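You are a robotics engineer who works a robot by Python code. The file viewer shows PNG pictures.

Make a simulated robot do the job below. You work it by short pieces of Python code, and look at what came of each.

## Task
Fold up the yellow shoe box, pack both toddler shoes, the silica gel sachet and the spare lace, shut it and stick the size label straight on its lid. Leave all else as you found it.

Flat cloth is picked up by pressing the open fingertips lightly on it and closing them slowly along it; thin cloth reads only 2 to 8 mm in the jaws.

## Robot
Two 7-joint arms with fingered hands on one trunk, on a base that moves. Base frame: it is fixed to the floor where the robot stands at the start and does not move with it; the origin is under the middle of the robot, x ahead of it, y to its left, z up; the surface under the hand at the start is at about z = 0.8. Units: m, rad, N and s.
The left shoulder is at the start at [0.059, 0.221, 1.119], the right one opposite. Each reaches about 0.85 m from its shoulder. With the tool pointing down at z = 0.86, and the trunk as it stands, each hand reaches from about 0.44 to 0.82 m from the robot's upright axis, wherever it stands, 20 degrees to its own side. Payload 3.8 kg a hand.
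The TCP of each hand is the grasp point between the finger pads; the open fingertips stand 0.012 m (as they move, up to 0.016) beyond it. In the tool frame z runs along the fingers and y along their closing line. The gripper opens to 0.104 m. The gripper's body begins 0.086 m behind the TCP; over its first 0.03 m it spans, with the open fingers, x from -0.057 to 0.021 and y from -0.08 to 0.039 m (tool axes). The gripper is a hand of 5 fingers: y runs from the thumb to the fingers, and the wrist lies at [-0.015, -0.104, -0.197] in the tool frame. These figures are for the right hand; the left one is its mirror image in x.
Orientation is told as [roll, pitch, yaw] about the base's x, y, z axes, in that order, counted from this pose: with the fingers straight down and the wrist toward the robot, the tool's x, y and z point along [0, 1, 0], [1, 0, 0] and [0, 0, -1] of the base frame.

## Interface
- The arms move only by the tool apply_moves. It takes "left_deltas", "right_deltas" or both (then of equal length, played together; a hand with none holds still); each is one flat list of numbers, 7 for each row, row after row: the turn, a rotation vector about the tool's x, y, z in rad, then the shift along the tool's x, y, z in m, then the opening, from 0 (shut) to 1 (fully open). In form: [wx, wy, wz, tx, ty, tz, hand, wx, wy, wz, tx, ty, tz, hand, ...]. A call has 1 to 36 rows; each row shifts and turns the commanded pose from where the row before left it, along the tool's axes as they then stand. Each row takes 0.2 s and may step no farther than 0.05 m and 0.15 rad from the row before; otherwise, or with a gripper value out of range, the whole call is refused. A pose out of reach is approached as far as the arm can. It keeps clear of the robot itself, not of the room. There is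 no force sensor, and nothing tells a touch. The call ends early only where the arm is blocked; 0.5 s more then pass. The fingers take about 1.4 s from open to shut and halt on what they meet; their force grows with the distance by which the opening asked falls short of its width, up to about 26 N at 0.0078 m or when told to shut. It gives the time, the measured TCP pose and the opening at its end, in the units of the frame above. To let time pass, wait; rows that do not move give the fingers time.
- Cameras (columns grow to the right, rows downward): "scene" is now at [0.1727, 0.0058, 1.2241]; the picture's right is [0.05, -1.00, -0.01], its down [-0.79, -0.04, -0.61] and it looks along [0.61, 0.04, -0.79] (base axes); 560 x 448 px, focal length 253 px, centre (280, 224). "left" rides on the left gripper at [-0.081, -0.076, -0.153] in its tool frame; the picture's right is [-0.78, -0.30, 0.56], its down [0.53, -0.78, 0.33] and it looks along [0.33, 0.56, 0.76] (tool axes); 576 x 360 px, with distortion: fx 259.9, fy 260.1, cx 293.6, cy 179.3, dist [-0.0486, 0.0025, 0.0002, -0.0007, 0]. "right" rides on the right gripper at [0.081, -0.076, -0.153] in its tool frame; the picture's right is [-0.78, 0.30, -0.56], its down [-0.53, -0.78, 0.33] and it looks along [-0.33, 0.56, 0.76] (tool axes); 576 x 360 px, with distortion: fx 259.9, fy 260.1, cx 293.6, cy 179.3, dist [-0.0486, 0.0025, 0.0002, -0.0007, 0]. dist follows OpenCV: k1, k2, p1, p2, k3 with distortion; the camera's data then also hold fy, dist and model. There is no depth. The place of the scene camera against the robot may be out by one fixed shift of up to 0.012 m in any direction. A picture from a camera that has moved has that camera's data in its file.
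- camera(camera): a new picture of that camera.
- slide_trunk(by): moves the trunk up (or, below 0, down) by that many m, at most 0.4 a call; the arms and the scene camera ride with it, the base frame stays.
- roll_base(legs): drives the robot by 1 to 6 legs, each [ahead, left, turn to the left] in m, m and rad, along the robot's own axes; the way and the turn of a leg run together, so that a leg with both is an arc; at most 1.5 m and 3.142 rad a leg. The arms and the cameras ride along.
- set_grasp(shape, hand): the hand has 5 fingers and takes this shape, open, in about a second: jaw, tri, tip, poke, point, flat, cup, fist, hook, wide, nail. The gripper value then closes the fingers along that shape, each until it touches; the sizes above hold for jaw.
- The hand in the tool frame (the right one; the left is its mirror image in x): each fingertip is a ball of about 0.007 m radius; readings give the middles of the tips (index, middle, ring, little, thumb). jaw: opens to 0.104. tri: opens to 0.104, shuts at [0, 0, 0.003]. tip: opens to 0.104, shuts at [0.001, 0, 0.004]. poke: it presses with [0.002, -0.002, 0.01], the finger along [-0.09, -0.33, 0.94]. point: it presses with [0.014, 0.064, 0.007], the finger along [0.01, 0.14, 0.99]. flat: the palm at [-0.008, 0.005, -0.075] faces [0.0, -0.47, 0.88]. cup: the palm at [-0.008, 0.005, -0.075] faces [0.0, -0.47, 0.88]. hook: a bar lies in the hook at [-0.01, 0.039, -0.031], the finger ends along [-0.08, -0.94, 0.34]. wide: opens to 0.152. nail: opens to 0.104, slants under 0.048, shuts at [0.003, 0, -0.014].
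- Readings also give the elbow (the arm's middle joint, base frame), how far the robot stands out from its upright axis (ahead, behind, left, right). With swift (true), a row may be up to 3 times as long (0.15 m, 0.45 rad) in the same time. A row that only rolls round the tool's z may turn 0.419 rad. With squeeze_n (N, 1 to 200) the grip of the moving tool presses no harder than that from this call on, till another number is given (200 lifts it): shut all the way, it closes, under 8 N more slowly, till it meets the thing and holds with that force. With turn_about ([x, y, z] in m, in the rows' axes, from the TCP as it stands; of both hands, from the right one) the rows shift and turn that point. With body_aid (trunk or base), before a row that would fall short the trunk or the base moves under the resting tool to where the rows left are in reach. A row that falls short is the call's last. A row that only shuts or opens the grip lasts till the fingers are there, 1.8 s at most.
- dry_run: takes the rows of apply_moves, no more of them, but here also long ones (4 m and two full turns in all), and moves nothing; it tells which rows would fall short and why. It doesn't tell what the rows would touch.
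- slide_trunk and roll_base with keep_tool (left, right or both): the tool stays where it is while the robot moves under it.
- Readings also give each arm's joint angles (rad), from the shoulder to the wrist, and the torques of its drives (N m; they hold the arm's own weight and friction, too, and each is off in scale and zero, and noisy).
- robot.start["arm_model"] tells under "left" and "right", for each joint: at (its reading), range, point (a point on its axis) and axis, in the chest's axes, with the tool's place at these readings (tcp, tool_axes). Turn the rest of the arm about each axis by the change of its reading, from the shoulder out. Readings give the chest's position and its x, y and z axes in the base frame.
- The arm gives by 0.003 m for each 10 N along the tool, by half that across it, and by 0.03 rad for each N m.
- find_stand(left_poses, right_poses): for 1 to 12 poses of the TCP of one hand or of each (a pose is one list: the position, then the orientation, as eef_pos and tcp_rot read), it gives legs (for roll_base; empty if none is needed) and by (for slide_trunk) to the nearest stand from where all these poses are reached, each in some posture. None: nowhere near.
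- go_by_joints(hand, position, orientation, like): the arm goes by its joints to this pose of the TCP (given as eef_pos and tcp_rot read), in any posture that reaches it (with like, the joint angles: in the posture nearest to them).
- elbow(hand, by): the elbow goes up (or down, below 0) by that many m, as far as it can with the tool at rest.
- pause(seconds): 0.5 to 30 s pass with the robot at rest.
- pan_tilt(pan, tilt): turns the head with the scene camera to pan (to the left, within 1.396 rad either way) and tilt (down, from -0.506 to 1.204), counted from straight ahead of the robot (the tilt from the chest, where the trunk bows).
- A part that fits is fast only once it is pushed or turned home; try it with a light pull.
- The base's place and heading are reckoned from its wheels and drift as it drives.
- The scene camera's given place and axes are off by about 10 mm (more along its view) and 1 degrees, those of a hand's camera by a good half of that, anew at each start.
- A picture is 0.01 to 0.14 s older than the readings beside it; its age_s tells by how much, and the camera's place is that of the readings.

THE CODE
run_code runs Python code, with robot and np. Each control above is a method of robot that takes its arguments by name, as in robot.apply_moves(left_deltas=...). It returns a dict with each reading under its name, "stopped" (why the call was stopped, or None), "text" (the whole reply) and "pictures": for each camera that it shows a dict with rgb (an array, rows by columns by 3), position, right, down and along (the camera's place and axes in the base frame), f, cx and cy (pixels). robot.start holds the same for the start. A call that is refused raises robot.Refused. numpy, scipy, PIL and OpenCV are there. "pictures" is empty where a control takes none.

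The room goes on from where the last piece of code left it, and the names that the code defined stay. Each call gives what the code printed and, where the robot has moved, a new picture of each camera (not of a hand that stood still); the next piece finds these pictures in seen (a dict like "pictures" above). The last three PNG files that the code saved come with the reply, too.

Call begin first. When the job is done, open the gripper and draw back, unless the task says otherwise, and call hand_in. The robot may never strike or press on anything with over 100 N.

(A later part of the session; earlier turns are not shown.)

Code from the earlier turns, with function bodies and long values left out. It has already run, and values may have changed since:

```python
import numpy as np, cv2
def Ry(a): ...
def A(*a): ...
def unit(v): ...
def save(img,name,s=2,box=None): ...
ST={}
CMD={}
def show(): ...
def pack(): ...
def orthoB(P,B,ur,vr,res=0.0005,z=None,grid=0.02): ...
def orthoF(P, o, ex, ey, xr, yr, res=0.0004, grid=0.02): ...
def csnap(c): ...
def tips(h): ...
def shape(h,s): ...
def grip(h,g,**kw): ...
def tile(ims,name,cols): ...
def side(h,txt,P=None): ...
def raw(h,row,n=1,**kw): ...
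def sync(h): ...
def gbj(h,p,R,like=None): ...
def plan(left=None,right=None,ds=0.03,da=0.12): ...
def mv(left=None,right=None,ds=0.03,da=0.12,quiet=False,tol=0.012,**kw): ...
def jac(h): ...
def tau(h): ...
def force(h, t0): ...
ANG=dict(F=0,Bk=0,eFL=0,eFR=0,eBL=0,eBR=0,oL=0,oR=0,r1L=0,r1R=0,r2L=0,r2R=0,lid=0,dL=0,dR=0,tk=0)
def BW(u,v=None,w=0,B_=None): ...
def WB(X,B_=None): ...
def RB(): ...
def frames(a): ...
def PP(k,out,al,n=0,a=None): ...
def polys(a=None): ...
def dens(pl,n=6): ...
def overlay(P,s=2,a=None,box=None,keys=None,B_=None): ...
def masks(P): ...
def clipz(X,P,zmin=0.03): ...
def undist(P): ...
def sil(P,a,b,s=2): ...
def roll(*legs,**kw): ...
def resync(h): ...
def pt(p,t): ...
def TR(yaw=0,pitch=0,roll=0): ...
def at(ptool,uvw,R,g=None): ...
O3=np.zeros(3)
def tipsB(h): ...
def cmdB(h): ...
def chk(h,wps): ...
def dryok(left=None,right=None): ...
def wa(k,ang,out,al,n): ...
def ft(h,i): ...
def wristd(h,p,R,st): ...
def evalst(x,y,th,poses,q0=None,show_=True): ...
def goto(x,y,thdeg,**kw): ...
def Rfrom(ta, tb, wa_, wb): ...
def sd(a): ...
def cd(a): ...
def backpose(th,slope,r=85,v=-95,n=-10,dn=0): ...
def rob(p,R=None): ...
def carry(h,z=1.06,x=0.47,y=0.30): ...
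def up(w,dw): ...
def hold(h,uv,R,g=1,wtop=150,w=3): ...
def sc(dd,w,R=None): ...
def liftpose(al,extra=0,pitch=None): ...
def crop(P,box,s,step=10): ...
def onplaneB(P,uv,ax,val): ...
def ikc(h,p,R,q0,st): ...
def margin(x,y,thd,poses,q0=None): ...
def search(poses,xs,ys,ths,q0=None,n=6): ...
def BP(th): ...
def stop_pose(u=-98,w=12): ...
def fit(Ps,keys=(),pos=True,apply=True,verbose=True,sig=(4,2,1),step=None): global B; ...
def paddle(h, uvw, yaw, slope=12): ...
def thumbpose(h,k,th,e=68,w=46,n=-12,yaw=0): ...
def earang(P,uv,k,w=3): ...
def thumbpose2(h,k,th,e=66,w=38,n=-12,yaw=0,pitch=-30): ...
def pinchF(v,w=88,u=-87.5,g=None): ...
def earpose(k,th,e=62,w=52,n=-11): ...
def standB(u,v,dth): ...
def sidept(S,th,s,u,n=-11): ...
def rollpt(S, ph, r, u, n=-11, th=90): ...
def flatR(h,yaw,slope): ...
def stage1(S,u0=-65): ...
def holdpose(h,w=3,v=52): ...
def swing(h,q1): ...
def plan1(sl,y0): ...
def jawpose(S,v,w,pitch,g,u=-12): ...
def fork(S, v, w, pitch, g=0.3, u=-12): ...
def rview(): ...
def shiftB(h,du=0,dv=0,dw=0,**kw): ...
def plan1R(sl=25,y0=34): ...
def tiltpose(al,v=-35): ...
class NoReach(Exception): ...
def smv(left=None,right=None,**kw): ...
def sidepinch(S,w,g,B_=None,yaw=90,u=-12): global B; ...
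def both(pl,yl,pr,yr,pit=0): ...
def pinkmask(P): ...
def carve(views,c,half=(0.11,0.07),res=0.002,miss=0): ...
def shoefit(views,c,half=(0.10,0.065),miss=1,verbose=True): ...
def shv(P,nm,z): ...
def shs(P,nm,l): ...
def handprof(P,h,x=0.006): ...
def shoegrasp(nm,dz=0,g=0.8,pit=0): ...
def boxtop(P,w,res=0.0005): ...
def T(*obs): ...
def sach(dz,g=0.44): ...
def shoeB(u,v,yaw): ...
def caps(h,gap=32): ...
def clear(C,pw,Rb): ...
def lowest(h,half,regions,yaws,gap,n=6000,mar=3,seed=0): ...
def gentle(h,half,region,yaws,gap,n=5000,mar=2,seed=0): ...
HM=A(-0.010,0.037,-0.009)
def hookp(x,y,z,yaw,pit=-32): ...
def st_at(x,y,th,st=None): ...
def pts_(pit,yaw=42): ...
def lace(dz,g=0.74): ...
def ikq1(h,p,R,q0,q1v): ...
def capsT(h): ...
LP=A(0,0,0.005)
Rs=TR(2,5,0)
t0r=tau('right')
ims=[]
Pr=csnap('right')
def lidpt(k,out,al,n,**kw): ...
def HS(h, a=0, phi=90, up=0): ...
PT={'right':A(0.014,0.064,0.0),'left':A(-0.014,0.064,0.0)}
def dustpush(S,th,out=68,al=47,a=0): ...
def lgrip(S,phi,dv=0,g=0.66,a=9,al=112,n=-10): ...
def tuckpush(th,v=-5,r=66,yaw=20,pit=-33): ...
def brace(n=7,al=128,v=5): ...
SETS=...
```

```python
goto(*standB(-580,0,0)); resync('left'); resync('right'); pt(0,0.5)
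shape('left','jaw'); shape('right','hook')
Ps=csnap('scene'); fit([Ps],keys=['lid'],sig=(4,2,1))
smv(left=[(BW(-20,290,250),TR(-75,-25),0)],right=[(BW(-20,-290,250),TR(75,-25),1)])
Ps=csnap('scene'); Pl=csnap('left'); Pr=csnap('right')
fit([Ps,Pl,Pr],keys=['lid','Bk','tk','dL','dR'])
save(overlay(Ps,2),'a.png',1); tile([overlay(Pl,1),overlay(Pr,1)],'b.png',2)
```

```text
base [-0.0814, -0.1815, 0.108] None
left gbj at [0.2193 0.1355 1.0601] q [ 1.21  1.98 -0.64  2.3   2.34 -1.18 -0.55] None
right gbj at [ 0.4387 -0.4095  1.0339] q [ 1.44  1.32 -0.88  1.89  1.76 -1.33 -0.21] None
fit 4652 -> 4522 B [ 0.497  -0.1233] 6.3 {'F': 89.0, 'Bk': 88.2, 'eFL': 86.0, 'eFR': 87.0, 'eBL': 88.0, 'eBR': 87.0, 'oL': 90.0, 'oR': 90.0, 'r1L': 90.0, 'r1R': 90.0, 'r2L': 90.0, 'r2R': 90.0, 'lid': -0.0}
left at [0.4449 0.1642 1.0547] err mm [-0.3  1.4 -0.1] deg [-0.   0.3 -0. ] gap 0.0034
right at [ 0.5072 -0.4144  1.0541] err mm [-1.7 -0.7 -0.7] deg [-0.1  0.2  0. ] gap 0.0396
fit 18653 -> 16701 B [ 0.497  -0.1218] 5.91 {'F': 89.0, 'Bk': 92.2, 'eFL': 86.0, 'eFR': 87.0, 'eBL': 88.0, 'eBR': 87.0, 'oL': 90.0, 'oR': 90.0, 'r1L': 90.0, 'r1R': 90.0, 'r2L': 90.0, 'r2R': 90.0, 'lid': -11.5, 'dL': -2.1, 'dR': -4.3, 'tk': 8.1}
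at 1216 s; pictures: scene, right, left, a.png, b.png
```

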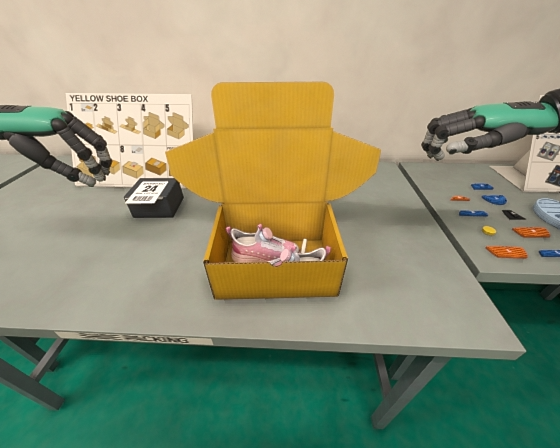

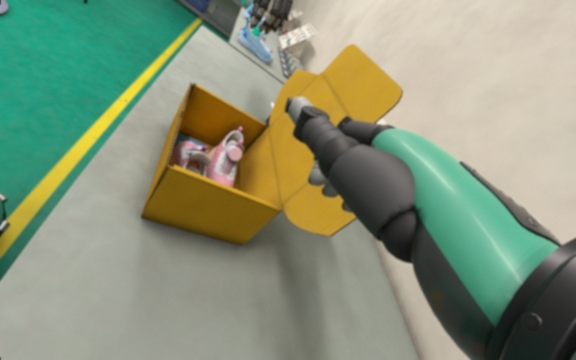

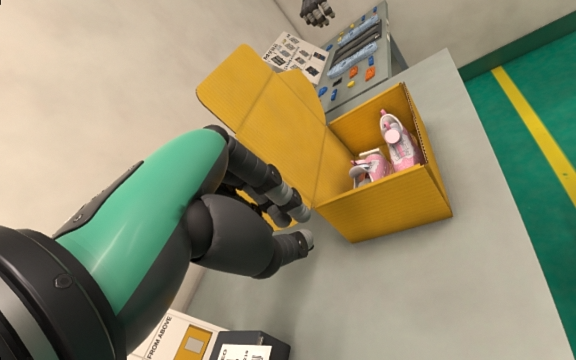

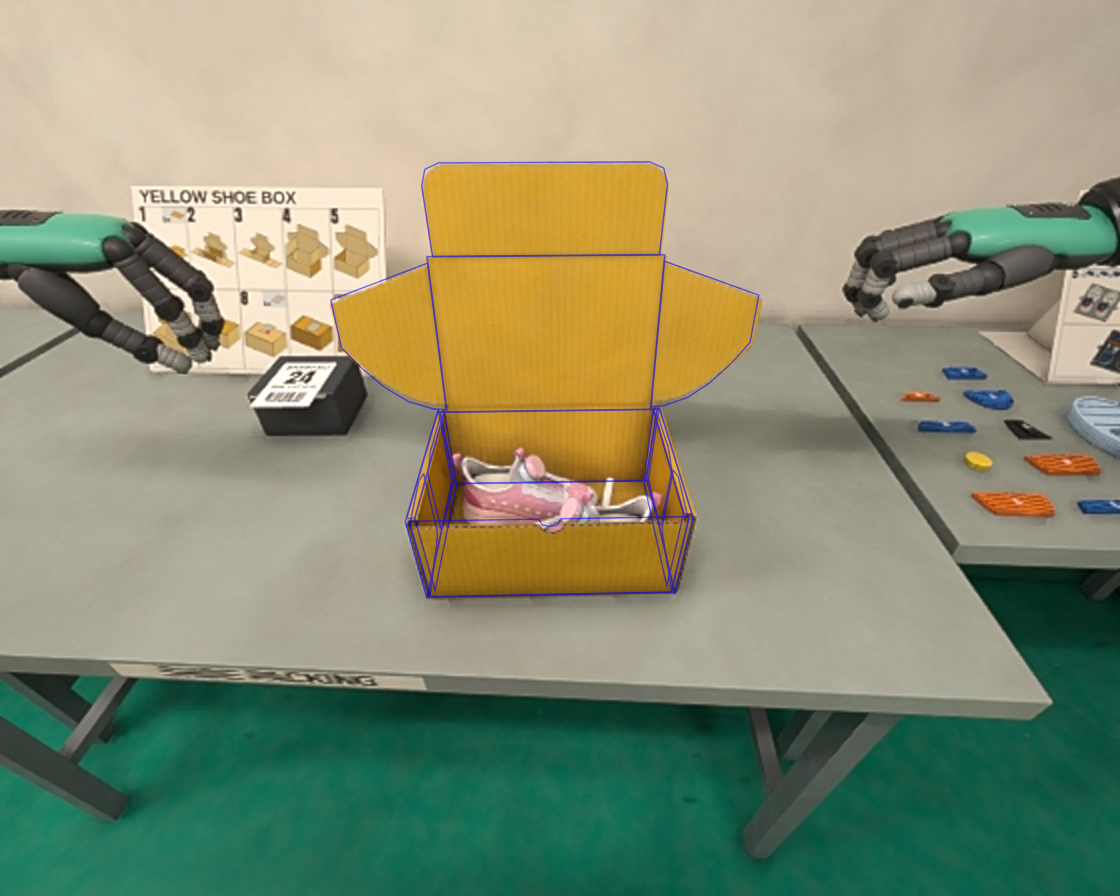

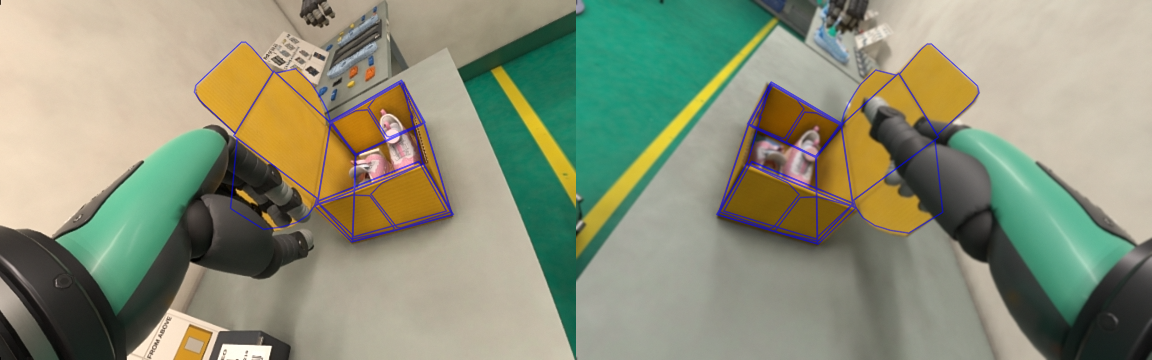

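```python
def tuckpush(th,v=-10,r=64,yaw=10,pit=-33): return at(HM,lidpt('tk',r,v,-14,tk=th),TR(yaw,pit),1)
p0,R_,_=tuckpush(-6)
wl=[at(O3,(-60,130,235),RB()@RB().T@brace()[1],0),brace(50),brace(7)]
wr=[(BW(-60,-150,380),TR(35,-30),1),(p0+A(0,0,0.05)-RB()[:,0]*0.05,R_,1),(p0+A(0,0,0.045),R_,1),tuckpush(-6)]
chk('left',wl); chk('right',wr+[tuckpush(t) for t in(30,60,97)])
smv(left=wl,ds=0.02); smv(right=wr,ds=0.025)
print(tipsB('left')); print(tipsB('right'))
Ps=csnap('scene'); Pl=csnap('left'); Pr=csnap('right')
tile([overlay(Pl,1),overlay(Pr,1)],'b.png',2)
```

```text
left ik worst 0.0 q end [ 0.95  0.34 -0.47  1.37  1.96 -0.89 -2.96]
right ik worst 0.0 q end [ 1.59  0.56 -1.21  1.96  0.43 -1.35  1.15]
left at [ 0.5867 -0.1055  1.0453] err mm [-1.1 -0.4 -2. ] deg [-0.2  0.2 -0.2] gap 0.0
right at [ 0.6065 -0.1173  1.1301] err mm [-2.  -2.3 12.2] deg [-0.9 -1.5 -0. ] gap 0.0401
TEXT:  | stopped: None
left [ 0.5848 -0.1049  1.0478] [ 102.2    8.  -117.5] gap 0.0 jaw q [ 0.94  0.34 -0.46  1.37  1.96 -0.91 -2.96] elb [0.16 0.15 0.94]
right [ 0.6065 -0.1173  1.1301] [ -1.5 -34.1  16.7] gap 0.0401 hook q [ 1.71  0.42 -1.2   1.54  0.53 -1.15  0.96] elb [ 0.29 -0.46  1.12]
t 1226.4 stopped None base [-0.0815, -0.1815, 0.107] trunk [-0.198, 0.259]
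Traceback (most recent call last):
  File "code196", line 6, in <module>
    smv(left=wl,ds=0.02); smv(right=wr,ds=0.025)
                          ~~~^^^^^^^^^^^^^^^^^^^
  File "code134", line 7, in smv
    return mv(left,right,**kw)
Short
at 1226 s; pictures: scene, right, left
```

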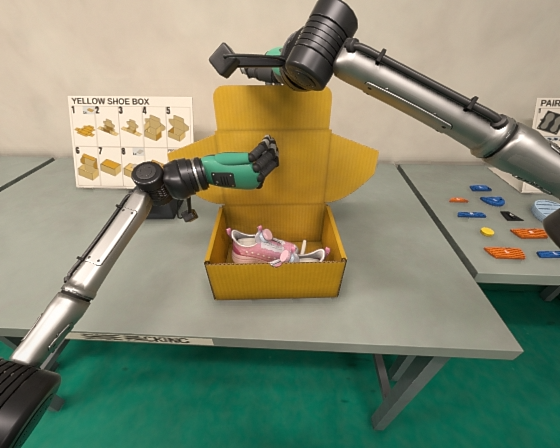

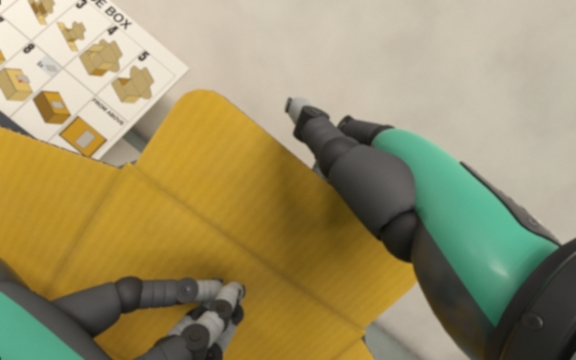

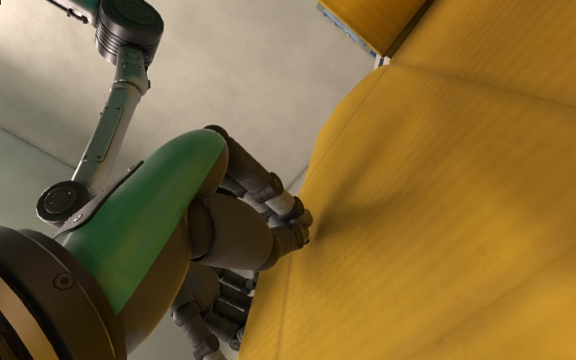

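```python
CMD['right']=tuckpush(-6)[:2]; t0r=tau('right')
p,R=CMD['right']
mv(right=[(p+A(0,0,0.06),R,1)],ds=0.015); print('force released',np.round(force('right',t0r),1))
smv(right=[(BW(-40,-130,380),TR(30,-15),1)],left=[brace(60)])
smv(left=[(BW(-60,130,235),None,0)],quiet=True)
smv(left=[(BW(-60,170,250),TR(-55,-30),0)],da=0.12)
shape('right','point'); print(np.round(np.array(ST['right_fingertips'])*1000))
Ps=csnap('scene'); Pl=csnap('left'); Pr=csnap('right')
fit([Ps,Pl,Pr],keys=['lid','tk'],apply=False); show()
tile([overlay(Pl,1),overlay(Pr,1)],'b.png',2)
```

```text
right at [ 0.6073 -0.1158  1.1783] err mm [-1.2 -0.8  0.4] deg [-0.1 -0.1 -0. ] gap 0.0396
force released [ 1.7 -1.9 19.3]
left at [ 0.536  -0.1101  1.0553] err mm [ 0.2  0.4 -0.6] deg [-0.2  0.2 -0.1] gap 0.0
right at [ 0.4729 -0.2545  1.1835] err mm [ 2.3  0.7 -1.3] deg [-0.1  0.1  0.2] gap 0.0396
left at [0.4197 0.0385 1.0552] err mm [-0.1 -2.6  0.4] deg [0.1 0.1 0.2] gap 0.0
[[ 12.  63.  -0.]
 [-10.  -7. -54.]
 [-25. -11. -59.]
 [-37. -10. -61.]
 [ 19.  34. -27.]]
fit 20038 -> 19360 B [ 0.4955 -0.123 ] 5.97 {'F': 89.0, 'Bk': 92.2, 'eFL': 86.0, 'eFR': 87.0, 'eBL': 88.0, 'eBR': 87.0, 'oL': 90.0, 'oR': 90.0, 'r1L': 90.0, 'r1R': 90.0, 'r2L': 90.0, 'r2R': 90.0, 'lid': -12.4, 'dL': -2.1, 'dR': -4.3, 'tk': 5.0}
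left [0.4199 0.0393 1.0554] [  0.1 -30.1 -49. ] gap 0.0 jaw q [ 1.    1.21 -0.55  2.    1.88 -0.84 -0.42] elb [0.03 0.32 1.05]
right [ 0.4727 -0.2547  1.1836] [ -0.1 -14.9  35.9] gap 0.0002 point q [ 1.77  0.85 -0.9   1.83  1.38 -1.42  0.42] elb [ 0.23 -0.58  1.14]
t 1239.7 stopped None base [-0.0814, -0.1815, 0.108] trunk [-0.198, 0.259]
at 1240 s; pictures: scene, right, left, b.png
```

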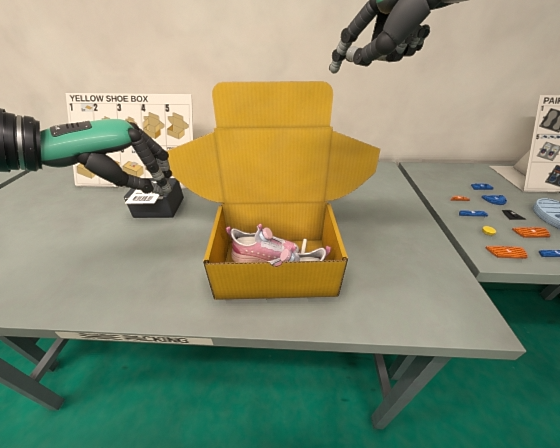

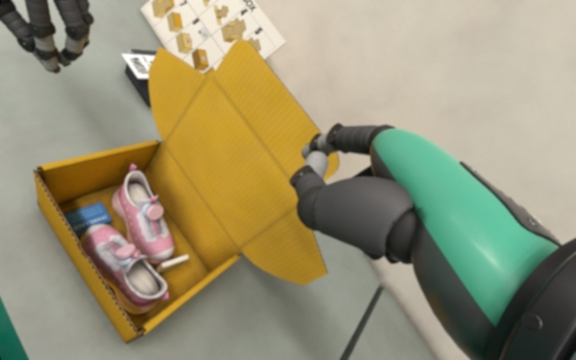

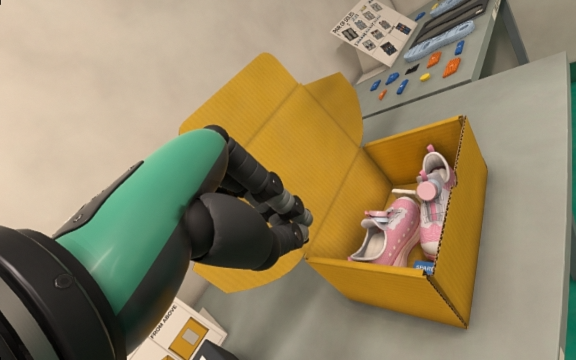

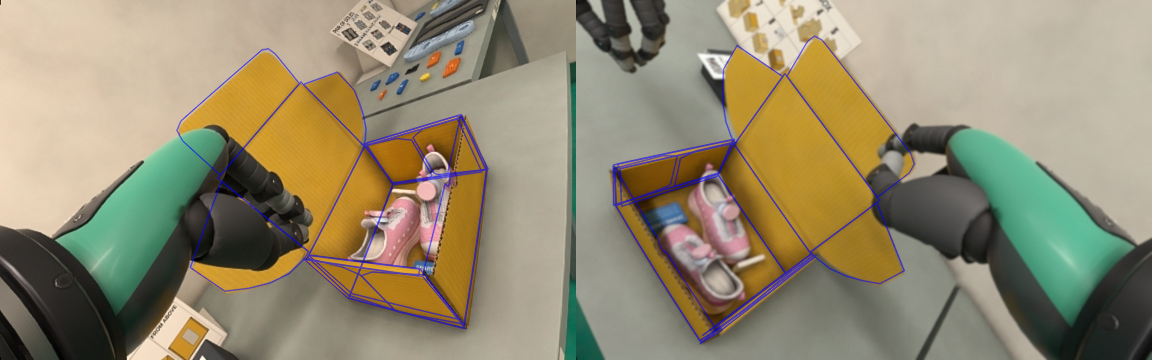

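```python
fit([Ps,Pl,Pr],keys=['lid','tk'])
shape('right','poke'); print(np.round(np.array(ST['right_fingertips'])*1000))
def brace(n=7,al=128,v=5,a=40):
    z=unit((cd(a)*cd(10),-sd(a)*cd(10),sd(10)))
    return at(A(0,0.005,0.004),lidpt('lid',al,v,n),Rfrom((0,0,1),(0,1,0),z,(sd(a),cd(a),0)),0)
wl=[(BW(-30,90,245),brace()[1],0),brace(45),brace(8)]
chk('left',wl); smv(left=wl,ds=0.02); print(tipsB('left'))
P=csnap('scene'); save(P,'a.png',3,box=(100,0,440,240))
```

```text
fit 20038 -> 19360 B [ 0.4955 -0.123 ] 5.97 {'F': 89.0, 'Bk': 92.2, 'eFL': 86.0, 'eFR': 87.0, 'eBL': 88.0, 'eBR': 87.0, 'oL': 90.0, 'oR': 90.0, 'r1L': 90.0, 'r1R': 90.0, 'r2L': 90.0, 'r2R': 90.0, 'lid': -12.4, 'dL': -2.1, 'dR': -4.3, 'tk': 5.0}
[[  2.   3.   4.]
 [ -9.  -4. -45.]
 [-25.  -7. -52.]
 [-39.  -9. -57.]
 [ 11.   1. -38.]]
left ik worst 0.0 q end [ 1.02  0.42 -1.06  1.73  2.48  0.99 -0.07]
left at [ 0.5844 -0.1085  1.0444] err mm [-0.3  1.4 -3. ] deg [ 0.2 -0.1  0. ] gap 0.0
[[ 93.4   4.7 245.6]
 [ 95.7   4.3 229.6]
 [ 97.5   5.  213.2]
 [ 90.6  12.5 196.1]
 [ 88.2  -1.7 239.2]]
at 1250 s; pictures: scene, right, left, a.png
```

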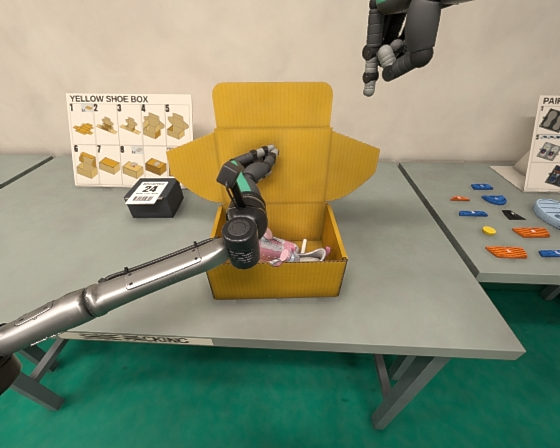

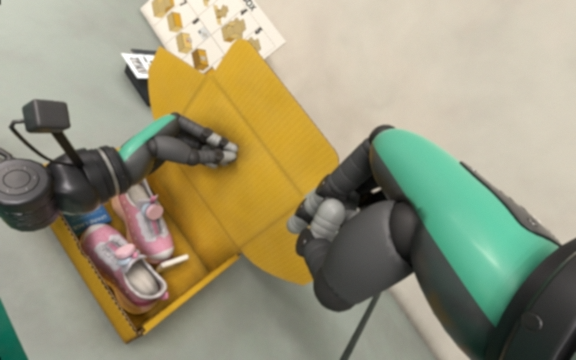

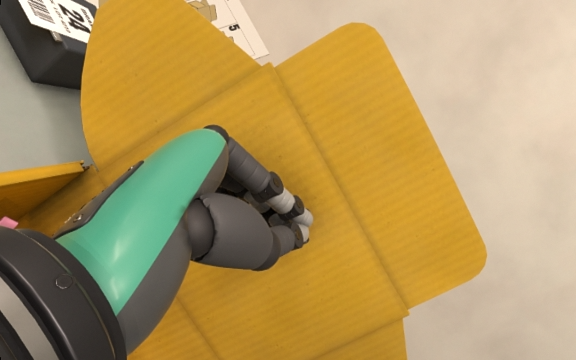

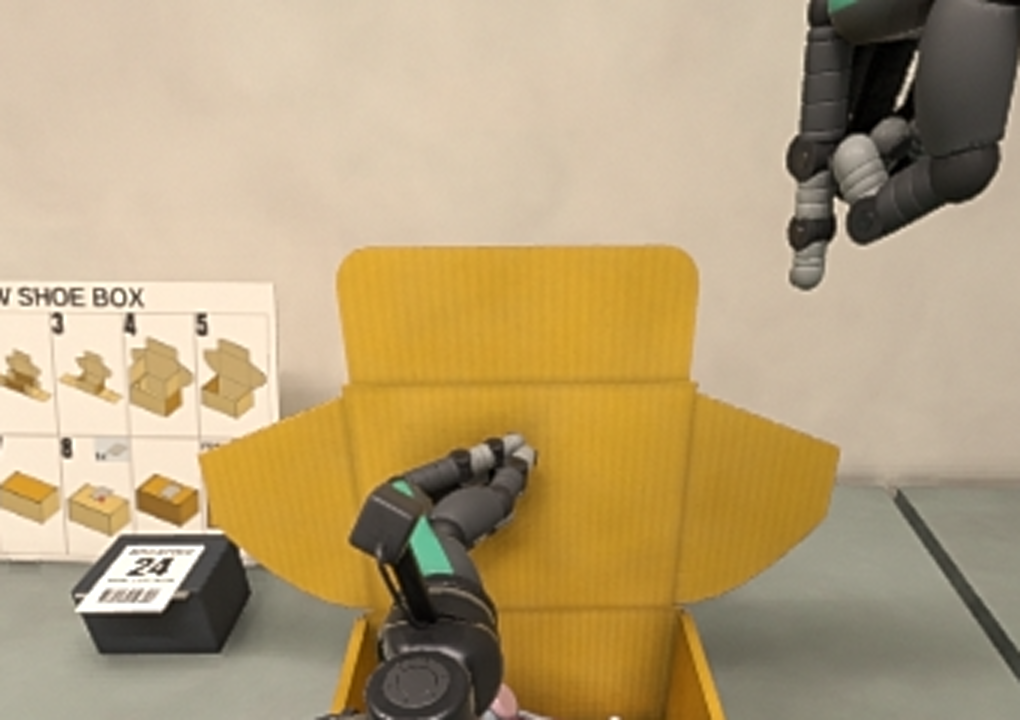

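```python
def brace(n=8,al=124,v=5,a=40,up=0):
    z=unit((cd(a)*cd(up),-sd(a)*cd(up),sd(up)))
    return at(A(0,0.005,0.004),lidpt('lid',al,v,n),Rfrom((0,0,1),(0,1,0),z,(sd(a),cd(a),0)),0)
smv(left=[brace(9)],ds=0.006,da=0.05); print(tipsB('left'))
shape('right','tip'); print(np.round(np.array(ST['right_fingertips'])*1000))
TI=np.array(ST['right_fingertips'][0])
def tuckpush(th,v=-5,r=65,yaw=50,pit=0): return at(TI,lidpt('tk',r,v,-9.3,tk=th),TR(yaw,pit),1)
p0,R_,_=tuckpush(-8)
wr=[(p0+A(0,0,0.05)-RB()[:,0]*0.05,R_,1),(p0+A(0,0,0.04),R_,1)]
chk('right',wr+[tuckpush(t) for t in(-8,30,60,97)])
smv(right=wr,ds=0.025); t0r=tau('right')
smv(right=[tuckpush(-8)],ds=0.008); print(tipsB('right'),np.round(force('right',t0r),1))
Ps=csnap('scene'); Pl=csnap('left'); Pr=csnap('right')
tile([overlay(Pl,1),overlay(Pr,1)],'b.png',2)
```

```text
left at [ 0.581  -0.1103  1.0443] err mm [-2.  -0.2 -0. ] deg [-0.1 -0.2 -0.1] gap 0.0
[[ 90.6   2.7 244.9]
 [ 90.8   3.9 228.8]
 [ 90.4   6.4 212.5]
 [ 81.4  15.7 197.3]
 [ 84.5  -3.1 238.6]]
[[ -0.  52.   4.]
 [ -9.  -3. -47.]
 [-25.  -7. -55.]
 [-37.  -8. -61.]
 [  1. -55.   4.]]
right ik worst 0.0831 q end [ 2.09 -0.14 -0.97  0.06  1.43 -1.58 -0.61]
dry: right hand would fall short: row 2 (row 2: the arm is stretched; short by 0.018 m and 0.0 rad; no clear posture reaches the last pose from here; it does with the base 0.1 m ahead and 0.0 to the left; it does with the tool turned by [0.436, -0.297, 0.0] rad about the base axes; with body_aid the robot looks for a place from which the rows are in reach)
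Traceback (most recent call last):
  File "code199", line 11, in <module>
    smv(right=wr,ds=0.025); t0r=tau('right')
    ~~~^^^^^^^^^^^^^^^^^^^
  File "code134", line 6, in smv
    if 'every row is in reach' not in t or 'fall short' in t: print('dry:',t[:600]); raise NoReach()
                                                                                     ^^^^^^^^^^^^^^^
NoReach
at 1255 s; pictures: scene, right, left
```

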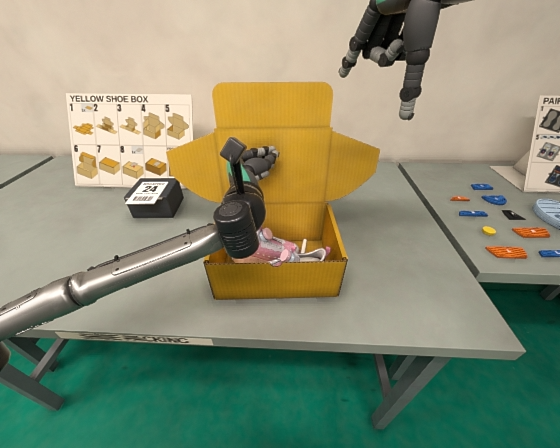

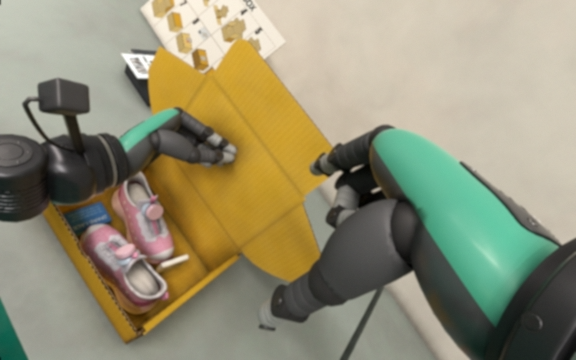

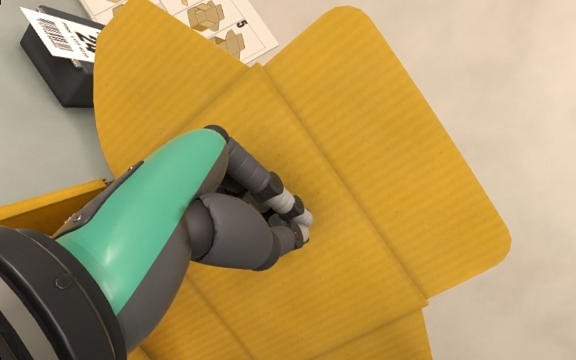

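```python
def tuckpush(th,v=-20,r=66,yaw=35,pit=-16): return at(TI,lidpt('tk',r,v,-9.3,tk=th),TR(yaw,pit),1)
p0,R_,_=tuckpush(-12)
wr=[(p0+A(0,0,0.045)-RB()[:,0]*0.05,R_,1),(p0+A(0,0,0.035),R_,1)]
chk('right',wr+[tuckpush(t) for t in(-12,30,60,97)])
smv(right=wr,ds=0.025); t0r=tau('right')
smv(right=[tuckpush(-12)],ds=0.008); print(tipsB('right'),np.round(force('right',t0r),1))
Ps=csnap('scene'); Pl=csnap('left'); Pr=csnap('right')
tile([overlay(Pl,1),overlay(Pr,1)],'b.png',2)
```

```text
right ik worst 0.0 q end [ 1.62  0.71 -1.03  1.8   1.19 -1.19  0.44]
right at [ 0.6047 -0.1615  1.1669] err mm [ 1.6 -0.4 -2.2] deg [ 0.1 -0.  -0. ] gap 0.1032
right at [ 0.6018 -0.1603  1.1374] err mm [-1.3  0.8  3.3] deg [ 0.2 -0.5  0. ] gap 0.1032
[[147.7 -15.8 346.3]
 [ 93.5 -65.6 378. ]
 [ 98.1 -81.4 383.3]
 [102.2 -93.2 389.1]
 [ 54.5 -81.2 314.3]] [-0.1  0.1 -8.6]
at 1261 s; pictures: scene, right, b.png
```

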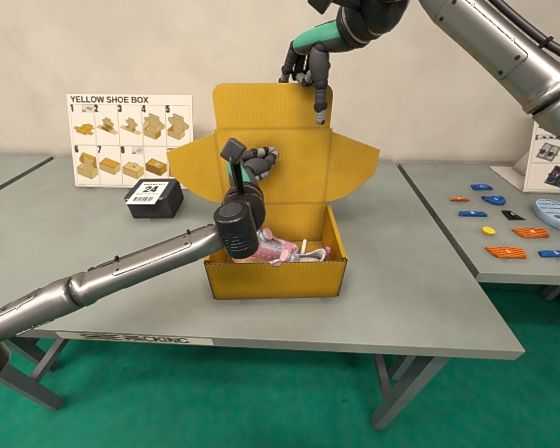

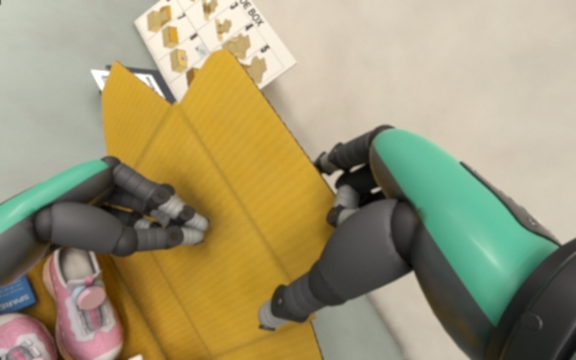

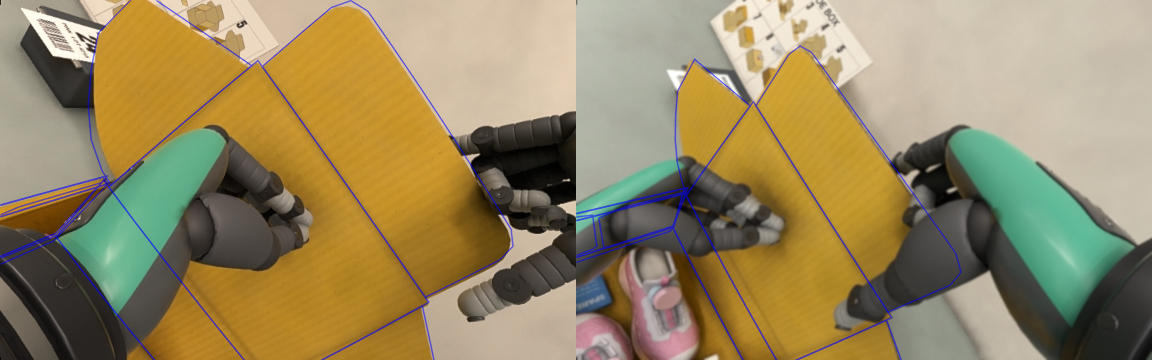

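```python
smv(right=[tuckpush(-12,r=73)],ds=0.004,quiet=True); print(np.round(force('right',t0r),1)); t0r=tau('right'); t0l=tau('left')
for th,r in((5,71),(20,68),(35,66),(50,64)):
    smv(right=[tuckpush(th,r=r)],ds=0.005,quiet=True); print(th,np.round(force('right',t0r),1),np.round(force('left',t0l),1))
Ps=csnap('scene'); Pl=csnap('left'); Pr=csnap('right')
ANG['tk']=50; fit([Ps,Pl,Pr],keys=['lid','tk'],apply=False)
tile([overlay(Pl,1),overlay(Pr,1)],'b.png',2)
```

```text
[1.5 1.2 0.4]
5 [-0.7 -1.4 -0.5] [ 0.5 -0.5  0. ]
20 [-0.2 -0.8 -2.5] [1.4 0.2 0.4]
35 [-1.   0.7 -5.1] [ 5.5 -0.8  0.2]
50 [-0.2  0.2 -9.5] [ 6.  -1.1  0.9]
fit 44593 -> 33610 B [ 0.5004 -0.1229] 5.99 {'F': 89.0, 'Bk': 92.2, 'eFL': 86.0, 'eFR': 87.0, 'eBL': 88.0, 'eBR': 87.0, 'oL': 90.0, 'oR': 90.0, 'r1L': 90.0, 'r1R': 90.0, 'r2L': 90.0, 'r2R': 90.0, 'lid': -7.3, 'dL': -2.1, 'dR': -4.3, 'tk': 35.1}
at 1269 s; pictures: scene, right, b.png
```

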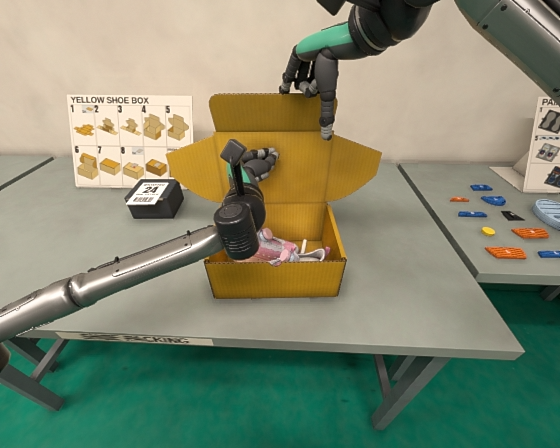

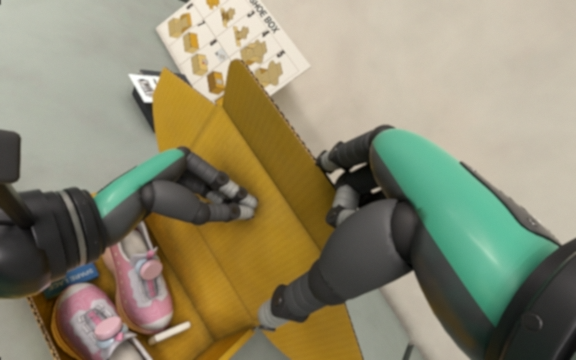

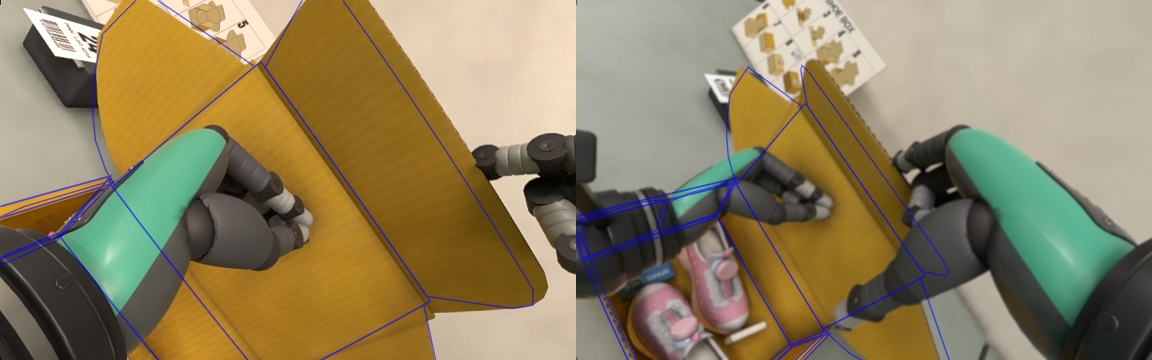

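```python
fit([Ps,Pl,Pr],keys=['lid','tk'])
def tkpolar():
    o,e1,e2,e3=frames(dict(ANG,tk=0))['tk']; d=tipsB('right')[0]-o; a,b=d@e1,d@e3
    r=np.sqrt(a*a+b*b-9.3**2); return r,np.degrees(np.arctan2(b,a)+np.arctan2(9.3,r))
r0,th0=tkpolar(); print(r0,th0)
for th in(55,68,80):
    smv(right=[tuckpush(th,r=min(r0+2,68))],ds=0.005,quiet=True); print(th,np.round(force('right',t0r),1),np.round(force('left',t0l),1))
Ps=csnap('scene'); Pl=csnap('left'); Pr=csnap('right')
ANG['tk']=75; fit([Ps,Pl,Pr],keys=['lid','tk']); print(tkpolar())
tile([overlay(Pl,1),overlay(Pr,1)],'b.png',2)
```

```text
fit 44593 -> 33610 B [ 0.5004 -0.1229] 5.99 {'F': 89.0, 'Bk': 92.2, 'eFL': 86.0, 'eFR': 87.0, 'eBL': 88.0, 'eBR': 87.0, 'oL': 90.0, 'oR': 90.0, 'r1L': 90.0, 'r1R': 90.0, 'r2L': 90.0, 'r2R': 90.0, 'lid': -7.3, 'dL': -2.1, 'dR': -4.3, 'tk': 35.1}
65.63658255710297 31.966532838914024
55 [-0.5 -0.9 -4.3] [3.3 1.3 0.8]
68 [ 1.6 -1.8 -8.2] [5.3 0.4 1.4]
80 [ 2.1 -1.6 -8. ] [3.2 1.5 1.4]
fit 45760 -> 30467 B [ 0.5192 -0.1186] -0.15 {'F': 89.0, 'Bk': 92.2, 'eFL': 86.0, 'eFR': 87.0, 'eBL': 88.0, 'eBR': 87.0, 'oL': 90.0, 'oR': 90.0, 'r1L': 90.0, 'r1R': 90.0, 'r2L': 90.0, 'r2R': 90.0, 'lid': 5.6, 'dL': -2.1, 'dR': -4.3, 'tk': 56.6}
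(np.float64(53.68398869921183), np.float64(56.7033650446711))
at 1275 s; pictures: scene, right, b.png
```

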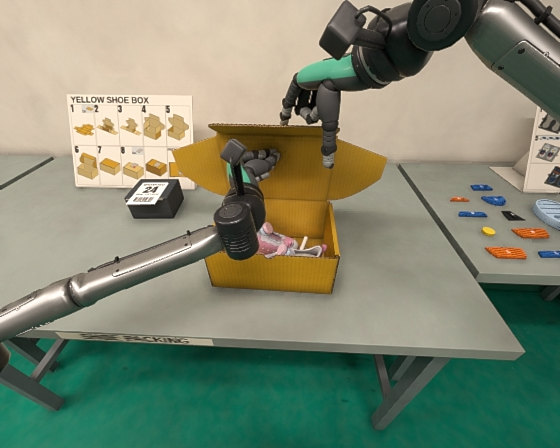

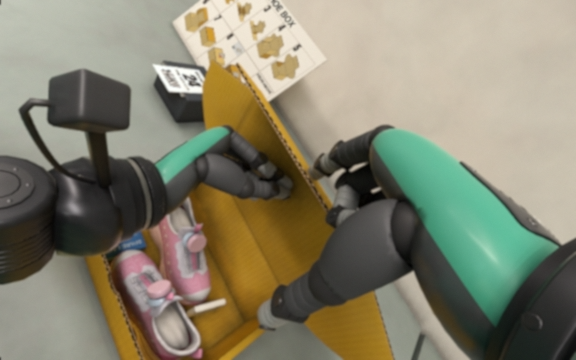

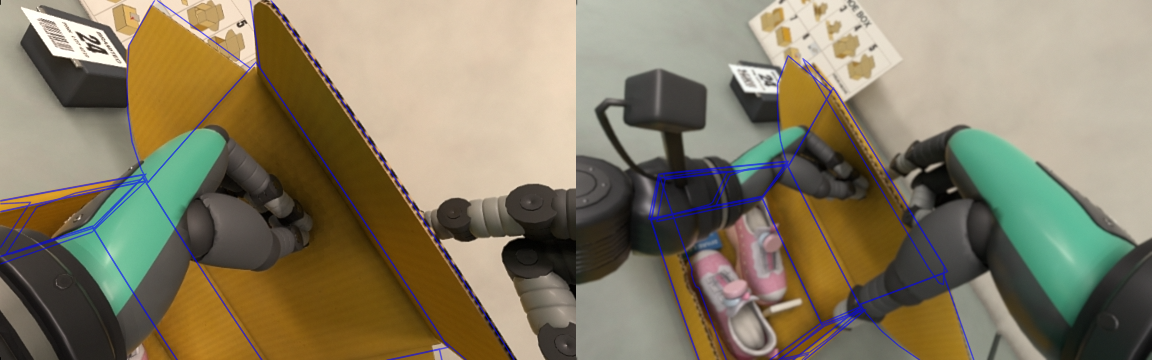

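```python
print(tipsB('left'),tipsB('right')[0])
vv=tipsB('right')[0][1]
def tuckto(th,r,v):
    X=BW(lidpt('tk',r,v,-9.3,tk=th)); R=CMD['right'][1]; return (X-R@TI,R,1)
for tgt in(78,97):
    r0,th0=tkpolar()
    smv(right=[tuckto((th0+tgt)/2,r0+2,vv+4),tuckto(tgt,r0+4,vv+8)],ds=0.005,quiet=True); vv+=8
    print(tgt,np.round(force('right',t0r),1),np.round(force('left',t0l),1))
    Ps=csnap('scene'); Pl=csnap('left'); Pr=csnap('right')
    ANG['tk']=tgt-4; fit([Ps,Pl,Pr],keys=['lid','tk']); print(tkpolar())
    if force('right',t0r)[2]<-14: break
tile([overlay(Pl,1),overlay(Pr,1)],'b.png',2); save(overlay(Ps,3,box=(130,60,420,310)),'a.png',1)
```

```text
[[ 63.8   5.9 244.4]
 [ 66.2   8.7 228.9]
 [ 65.3  11.7 212.5]
 [ 55.3  20.1 197.3]
 [ 60.6  -0.7 237.7]] [ 14.  -18.4 314.8]
78 [ 1.9  1.8 -8.2] [ 6.1 -1.   1. ]
fit 29585 -> 29037 B [ 0.519  -0.1187] -0.52 {'F': 89.0, 'Bk': 92.2, 'eFL': 86.0, 'eFR': 87.0, 'eBL': 88.0, 'eBR': 87.0, 'oL': 90.0, 'oR': 90.0, 'r1L': 90.0, 'r1R': 90.0, 'r2L': 90.0, 'r2R': 90.0, 'lid': 6.8, 'dL': -2.1, 'dR': -4.3, 'tk': 71.9}
(np.float64(57.47837227682815), np.float64(76.02981445248697))
97 [ 3.3  2.2 -7.4] [ 4.1 -0.5  0.5]
fit 32812 -> 32926 B [ 0.5202 -0.1193] -0.23 {'F': 89.0, 'Bk': 92.2, 'eFL': 86.0, 'eFR': 87.0, 'eBL': 88.0, 'eBR': 87.0, 'oL': 90.0, 'oR': 90.0, 'r1L': 90.0, 'r1R': 90.0, 'r2L': 90.0, 'r2R': 90.0, 'lid': 7.1, 'dL': -2.1, 'dR': -4.3, 'tk': 101.3}
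(np.float64(67.88557968250774), np.float64(97.34499801731363))
at 1282 s; pictures: scene, right, b.png, a.png
```

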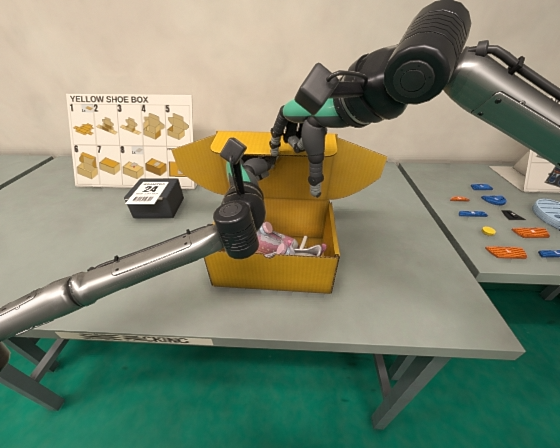

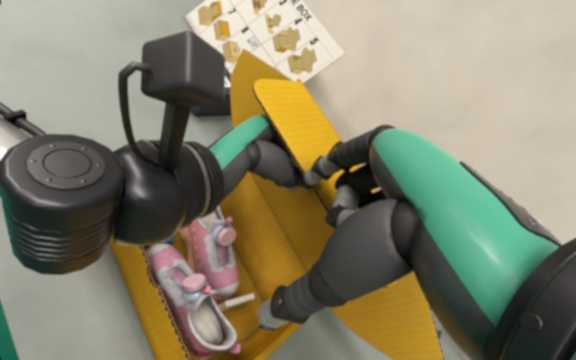

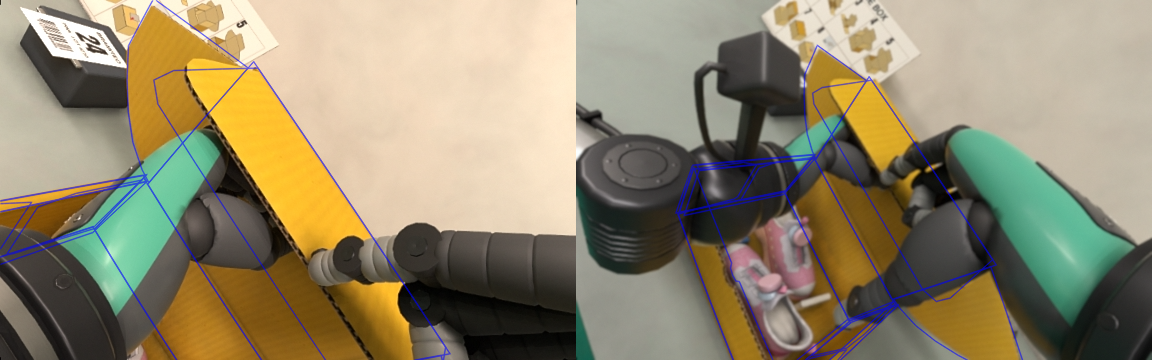

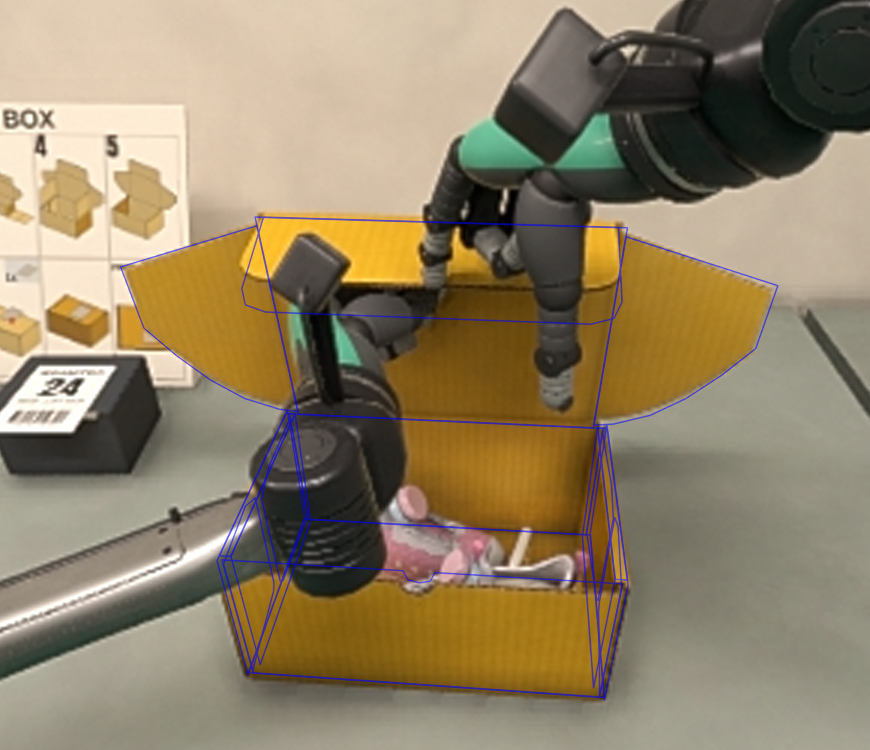

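```python
smv(right=[tuckto(70,68,vv),tuckto(45,68,vv),tuckto(25,75,vv)],ds=0.01,quiet=True)
p,R=CMD['right']; smv(right=[(p+A(-0.02,-0.02,0.04),R,1),(BW(-60,-200,380),TR(55,-20),1),(BW(-40,-290,250),TR(75,-25),1)],ds=0.03,quiet=True)
p,R=CMD['left']; smv(left=[(p-RB()[:,0]*0.12,R,0),(BW(-90,200,250),TR(-55,-30),0),(BW(-40,290,250),TR(-75,-25),0)],ds=0.025,quiet=True)
Ps=csnap('scene'); Pl=csnap('left'); Pr=csnap('right')
ANG['tk']=48; ANG['lid']=-3; fit([Ps,Pl,Pr],keys=['lid','tk'])
save(overlay(Ps,2),'a.png',1); tile([overlay(Pl,1),overlay(Pr,1)],'b.png',2); show()
```

```text
fit 18259 -> 14556 B [ 0.5175 -0.1176] -0.04 {'F': 89.0, 'Bk': 92.2, 'eFL': 86.0, 'eFR': 87.0, 'eBL': 88.0, 'eBR': 87.0, 'oL': 90.0, 'oR': 90.0, 'r1L': 90.0, 'r1R': 90.0, 'r2L': 90.0, 'r2R': 90.0, 'lid': -12.7, 'dL': -2.1, 'dR': -4.3, 'tk': 68.3}
left [0.4807 0.1708 1.0547] [ -0.2 -25.2 -75.2] gap 0.0 jaw q [ 1.64  0.86 -1.06  0.88  2.31 -1.62 -1.28] elb [0.14 0.27 1.11]
right [ 0.4799 -0.4078  1.0532] [  0.1 -24.9  74.8] gap 0.0991 tip q [ 1.14  1.18 -0.58  1.54  2.2  -1.32 -0.93] elb [ 0.15 -0.65  1.07]
t 1295.4 stopped None base [-0.0814, -0.1816, 0.108] trunk [-0.198, 0.259]
at 1296 s; pictures: scene, right, left, a.png, b.png
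```

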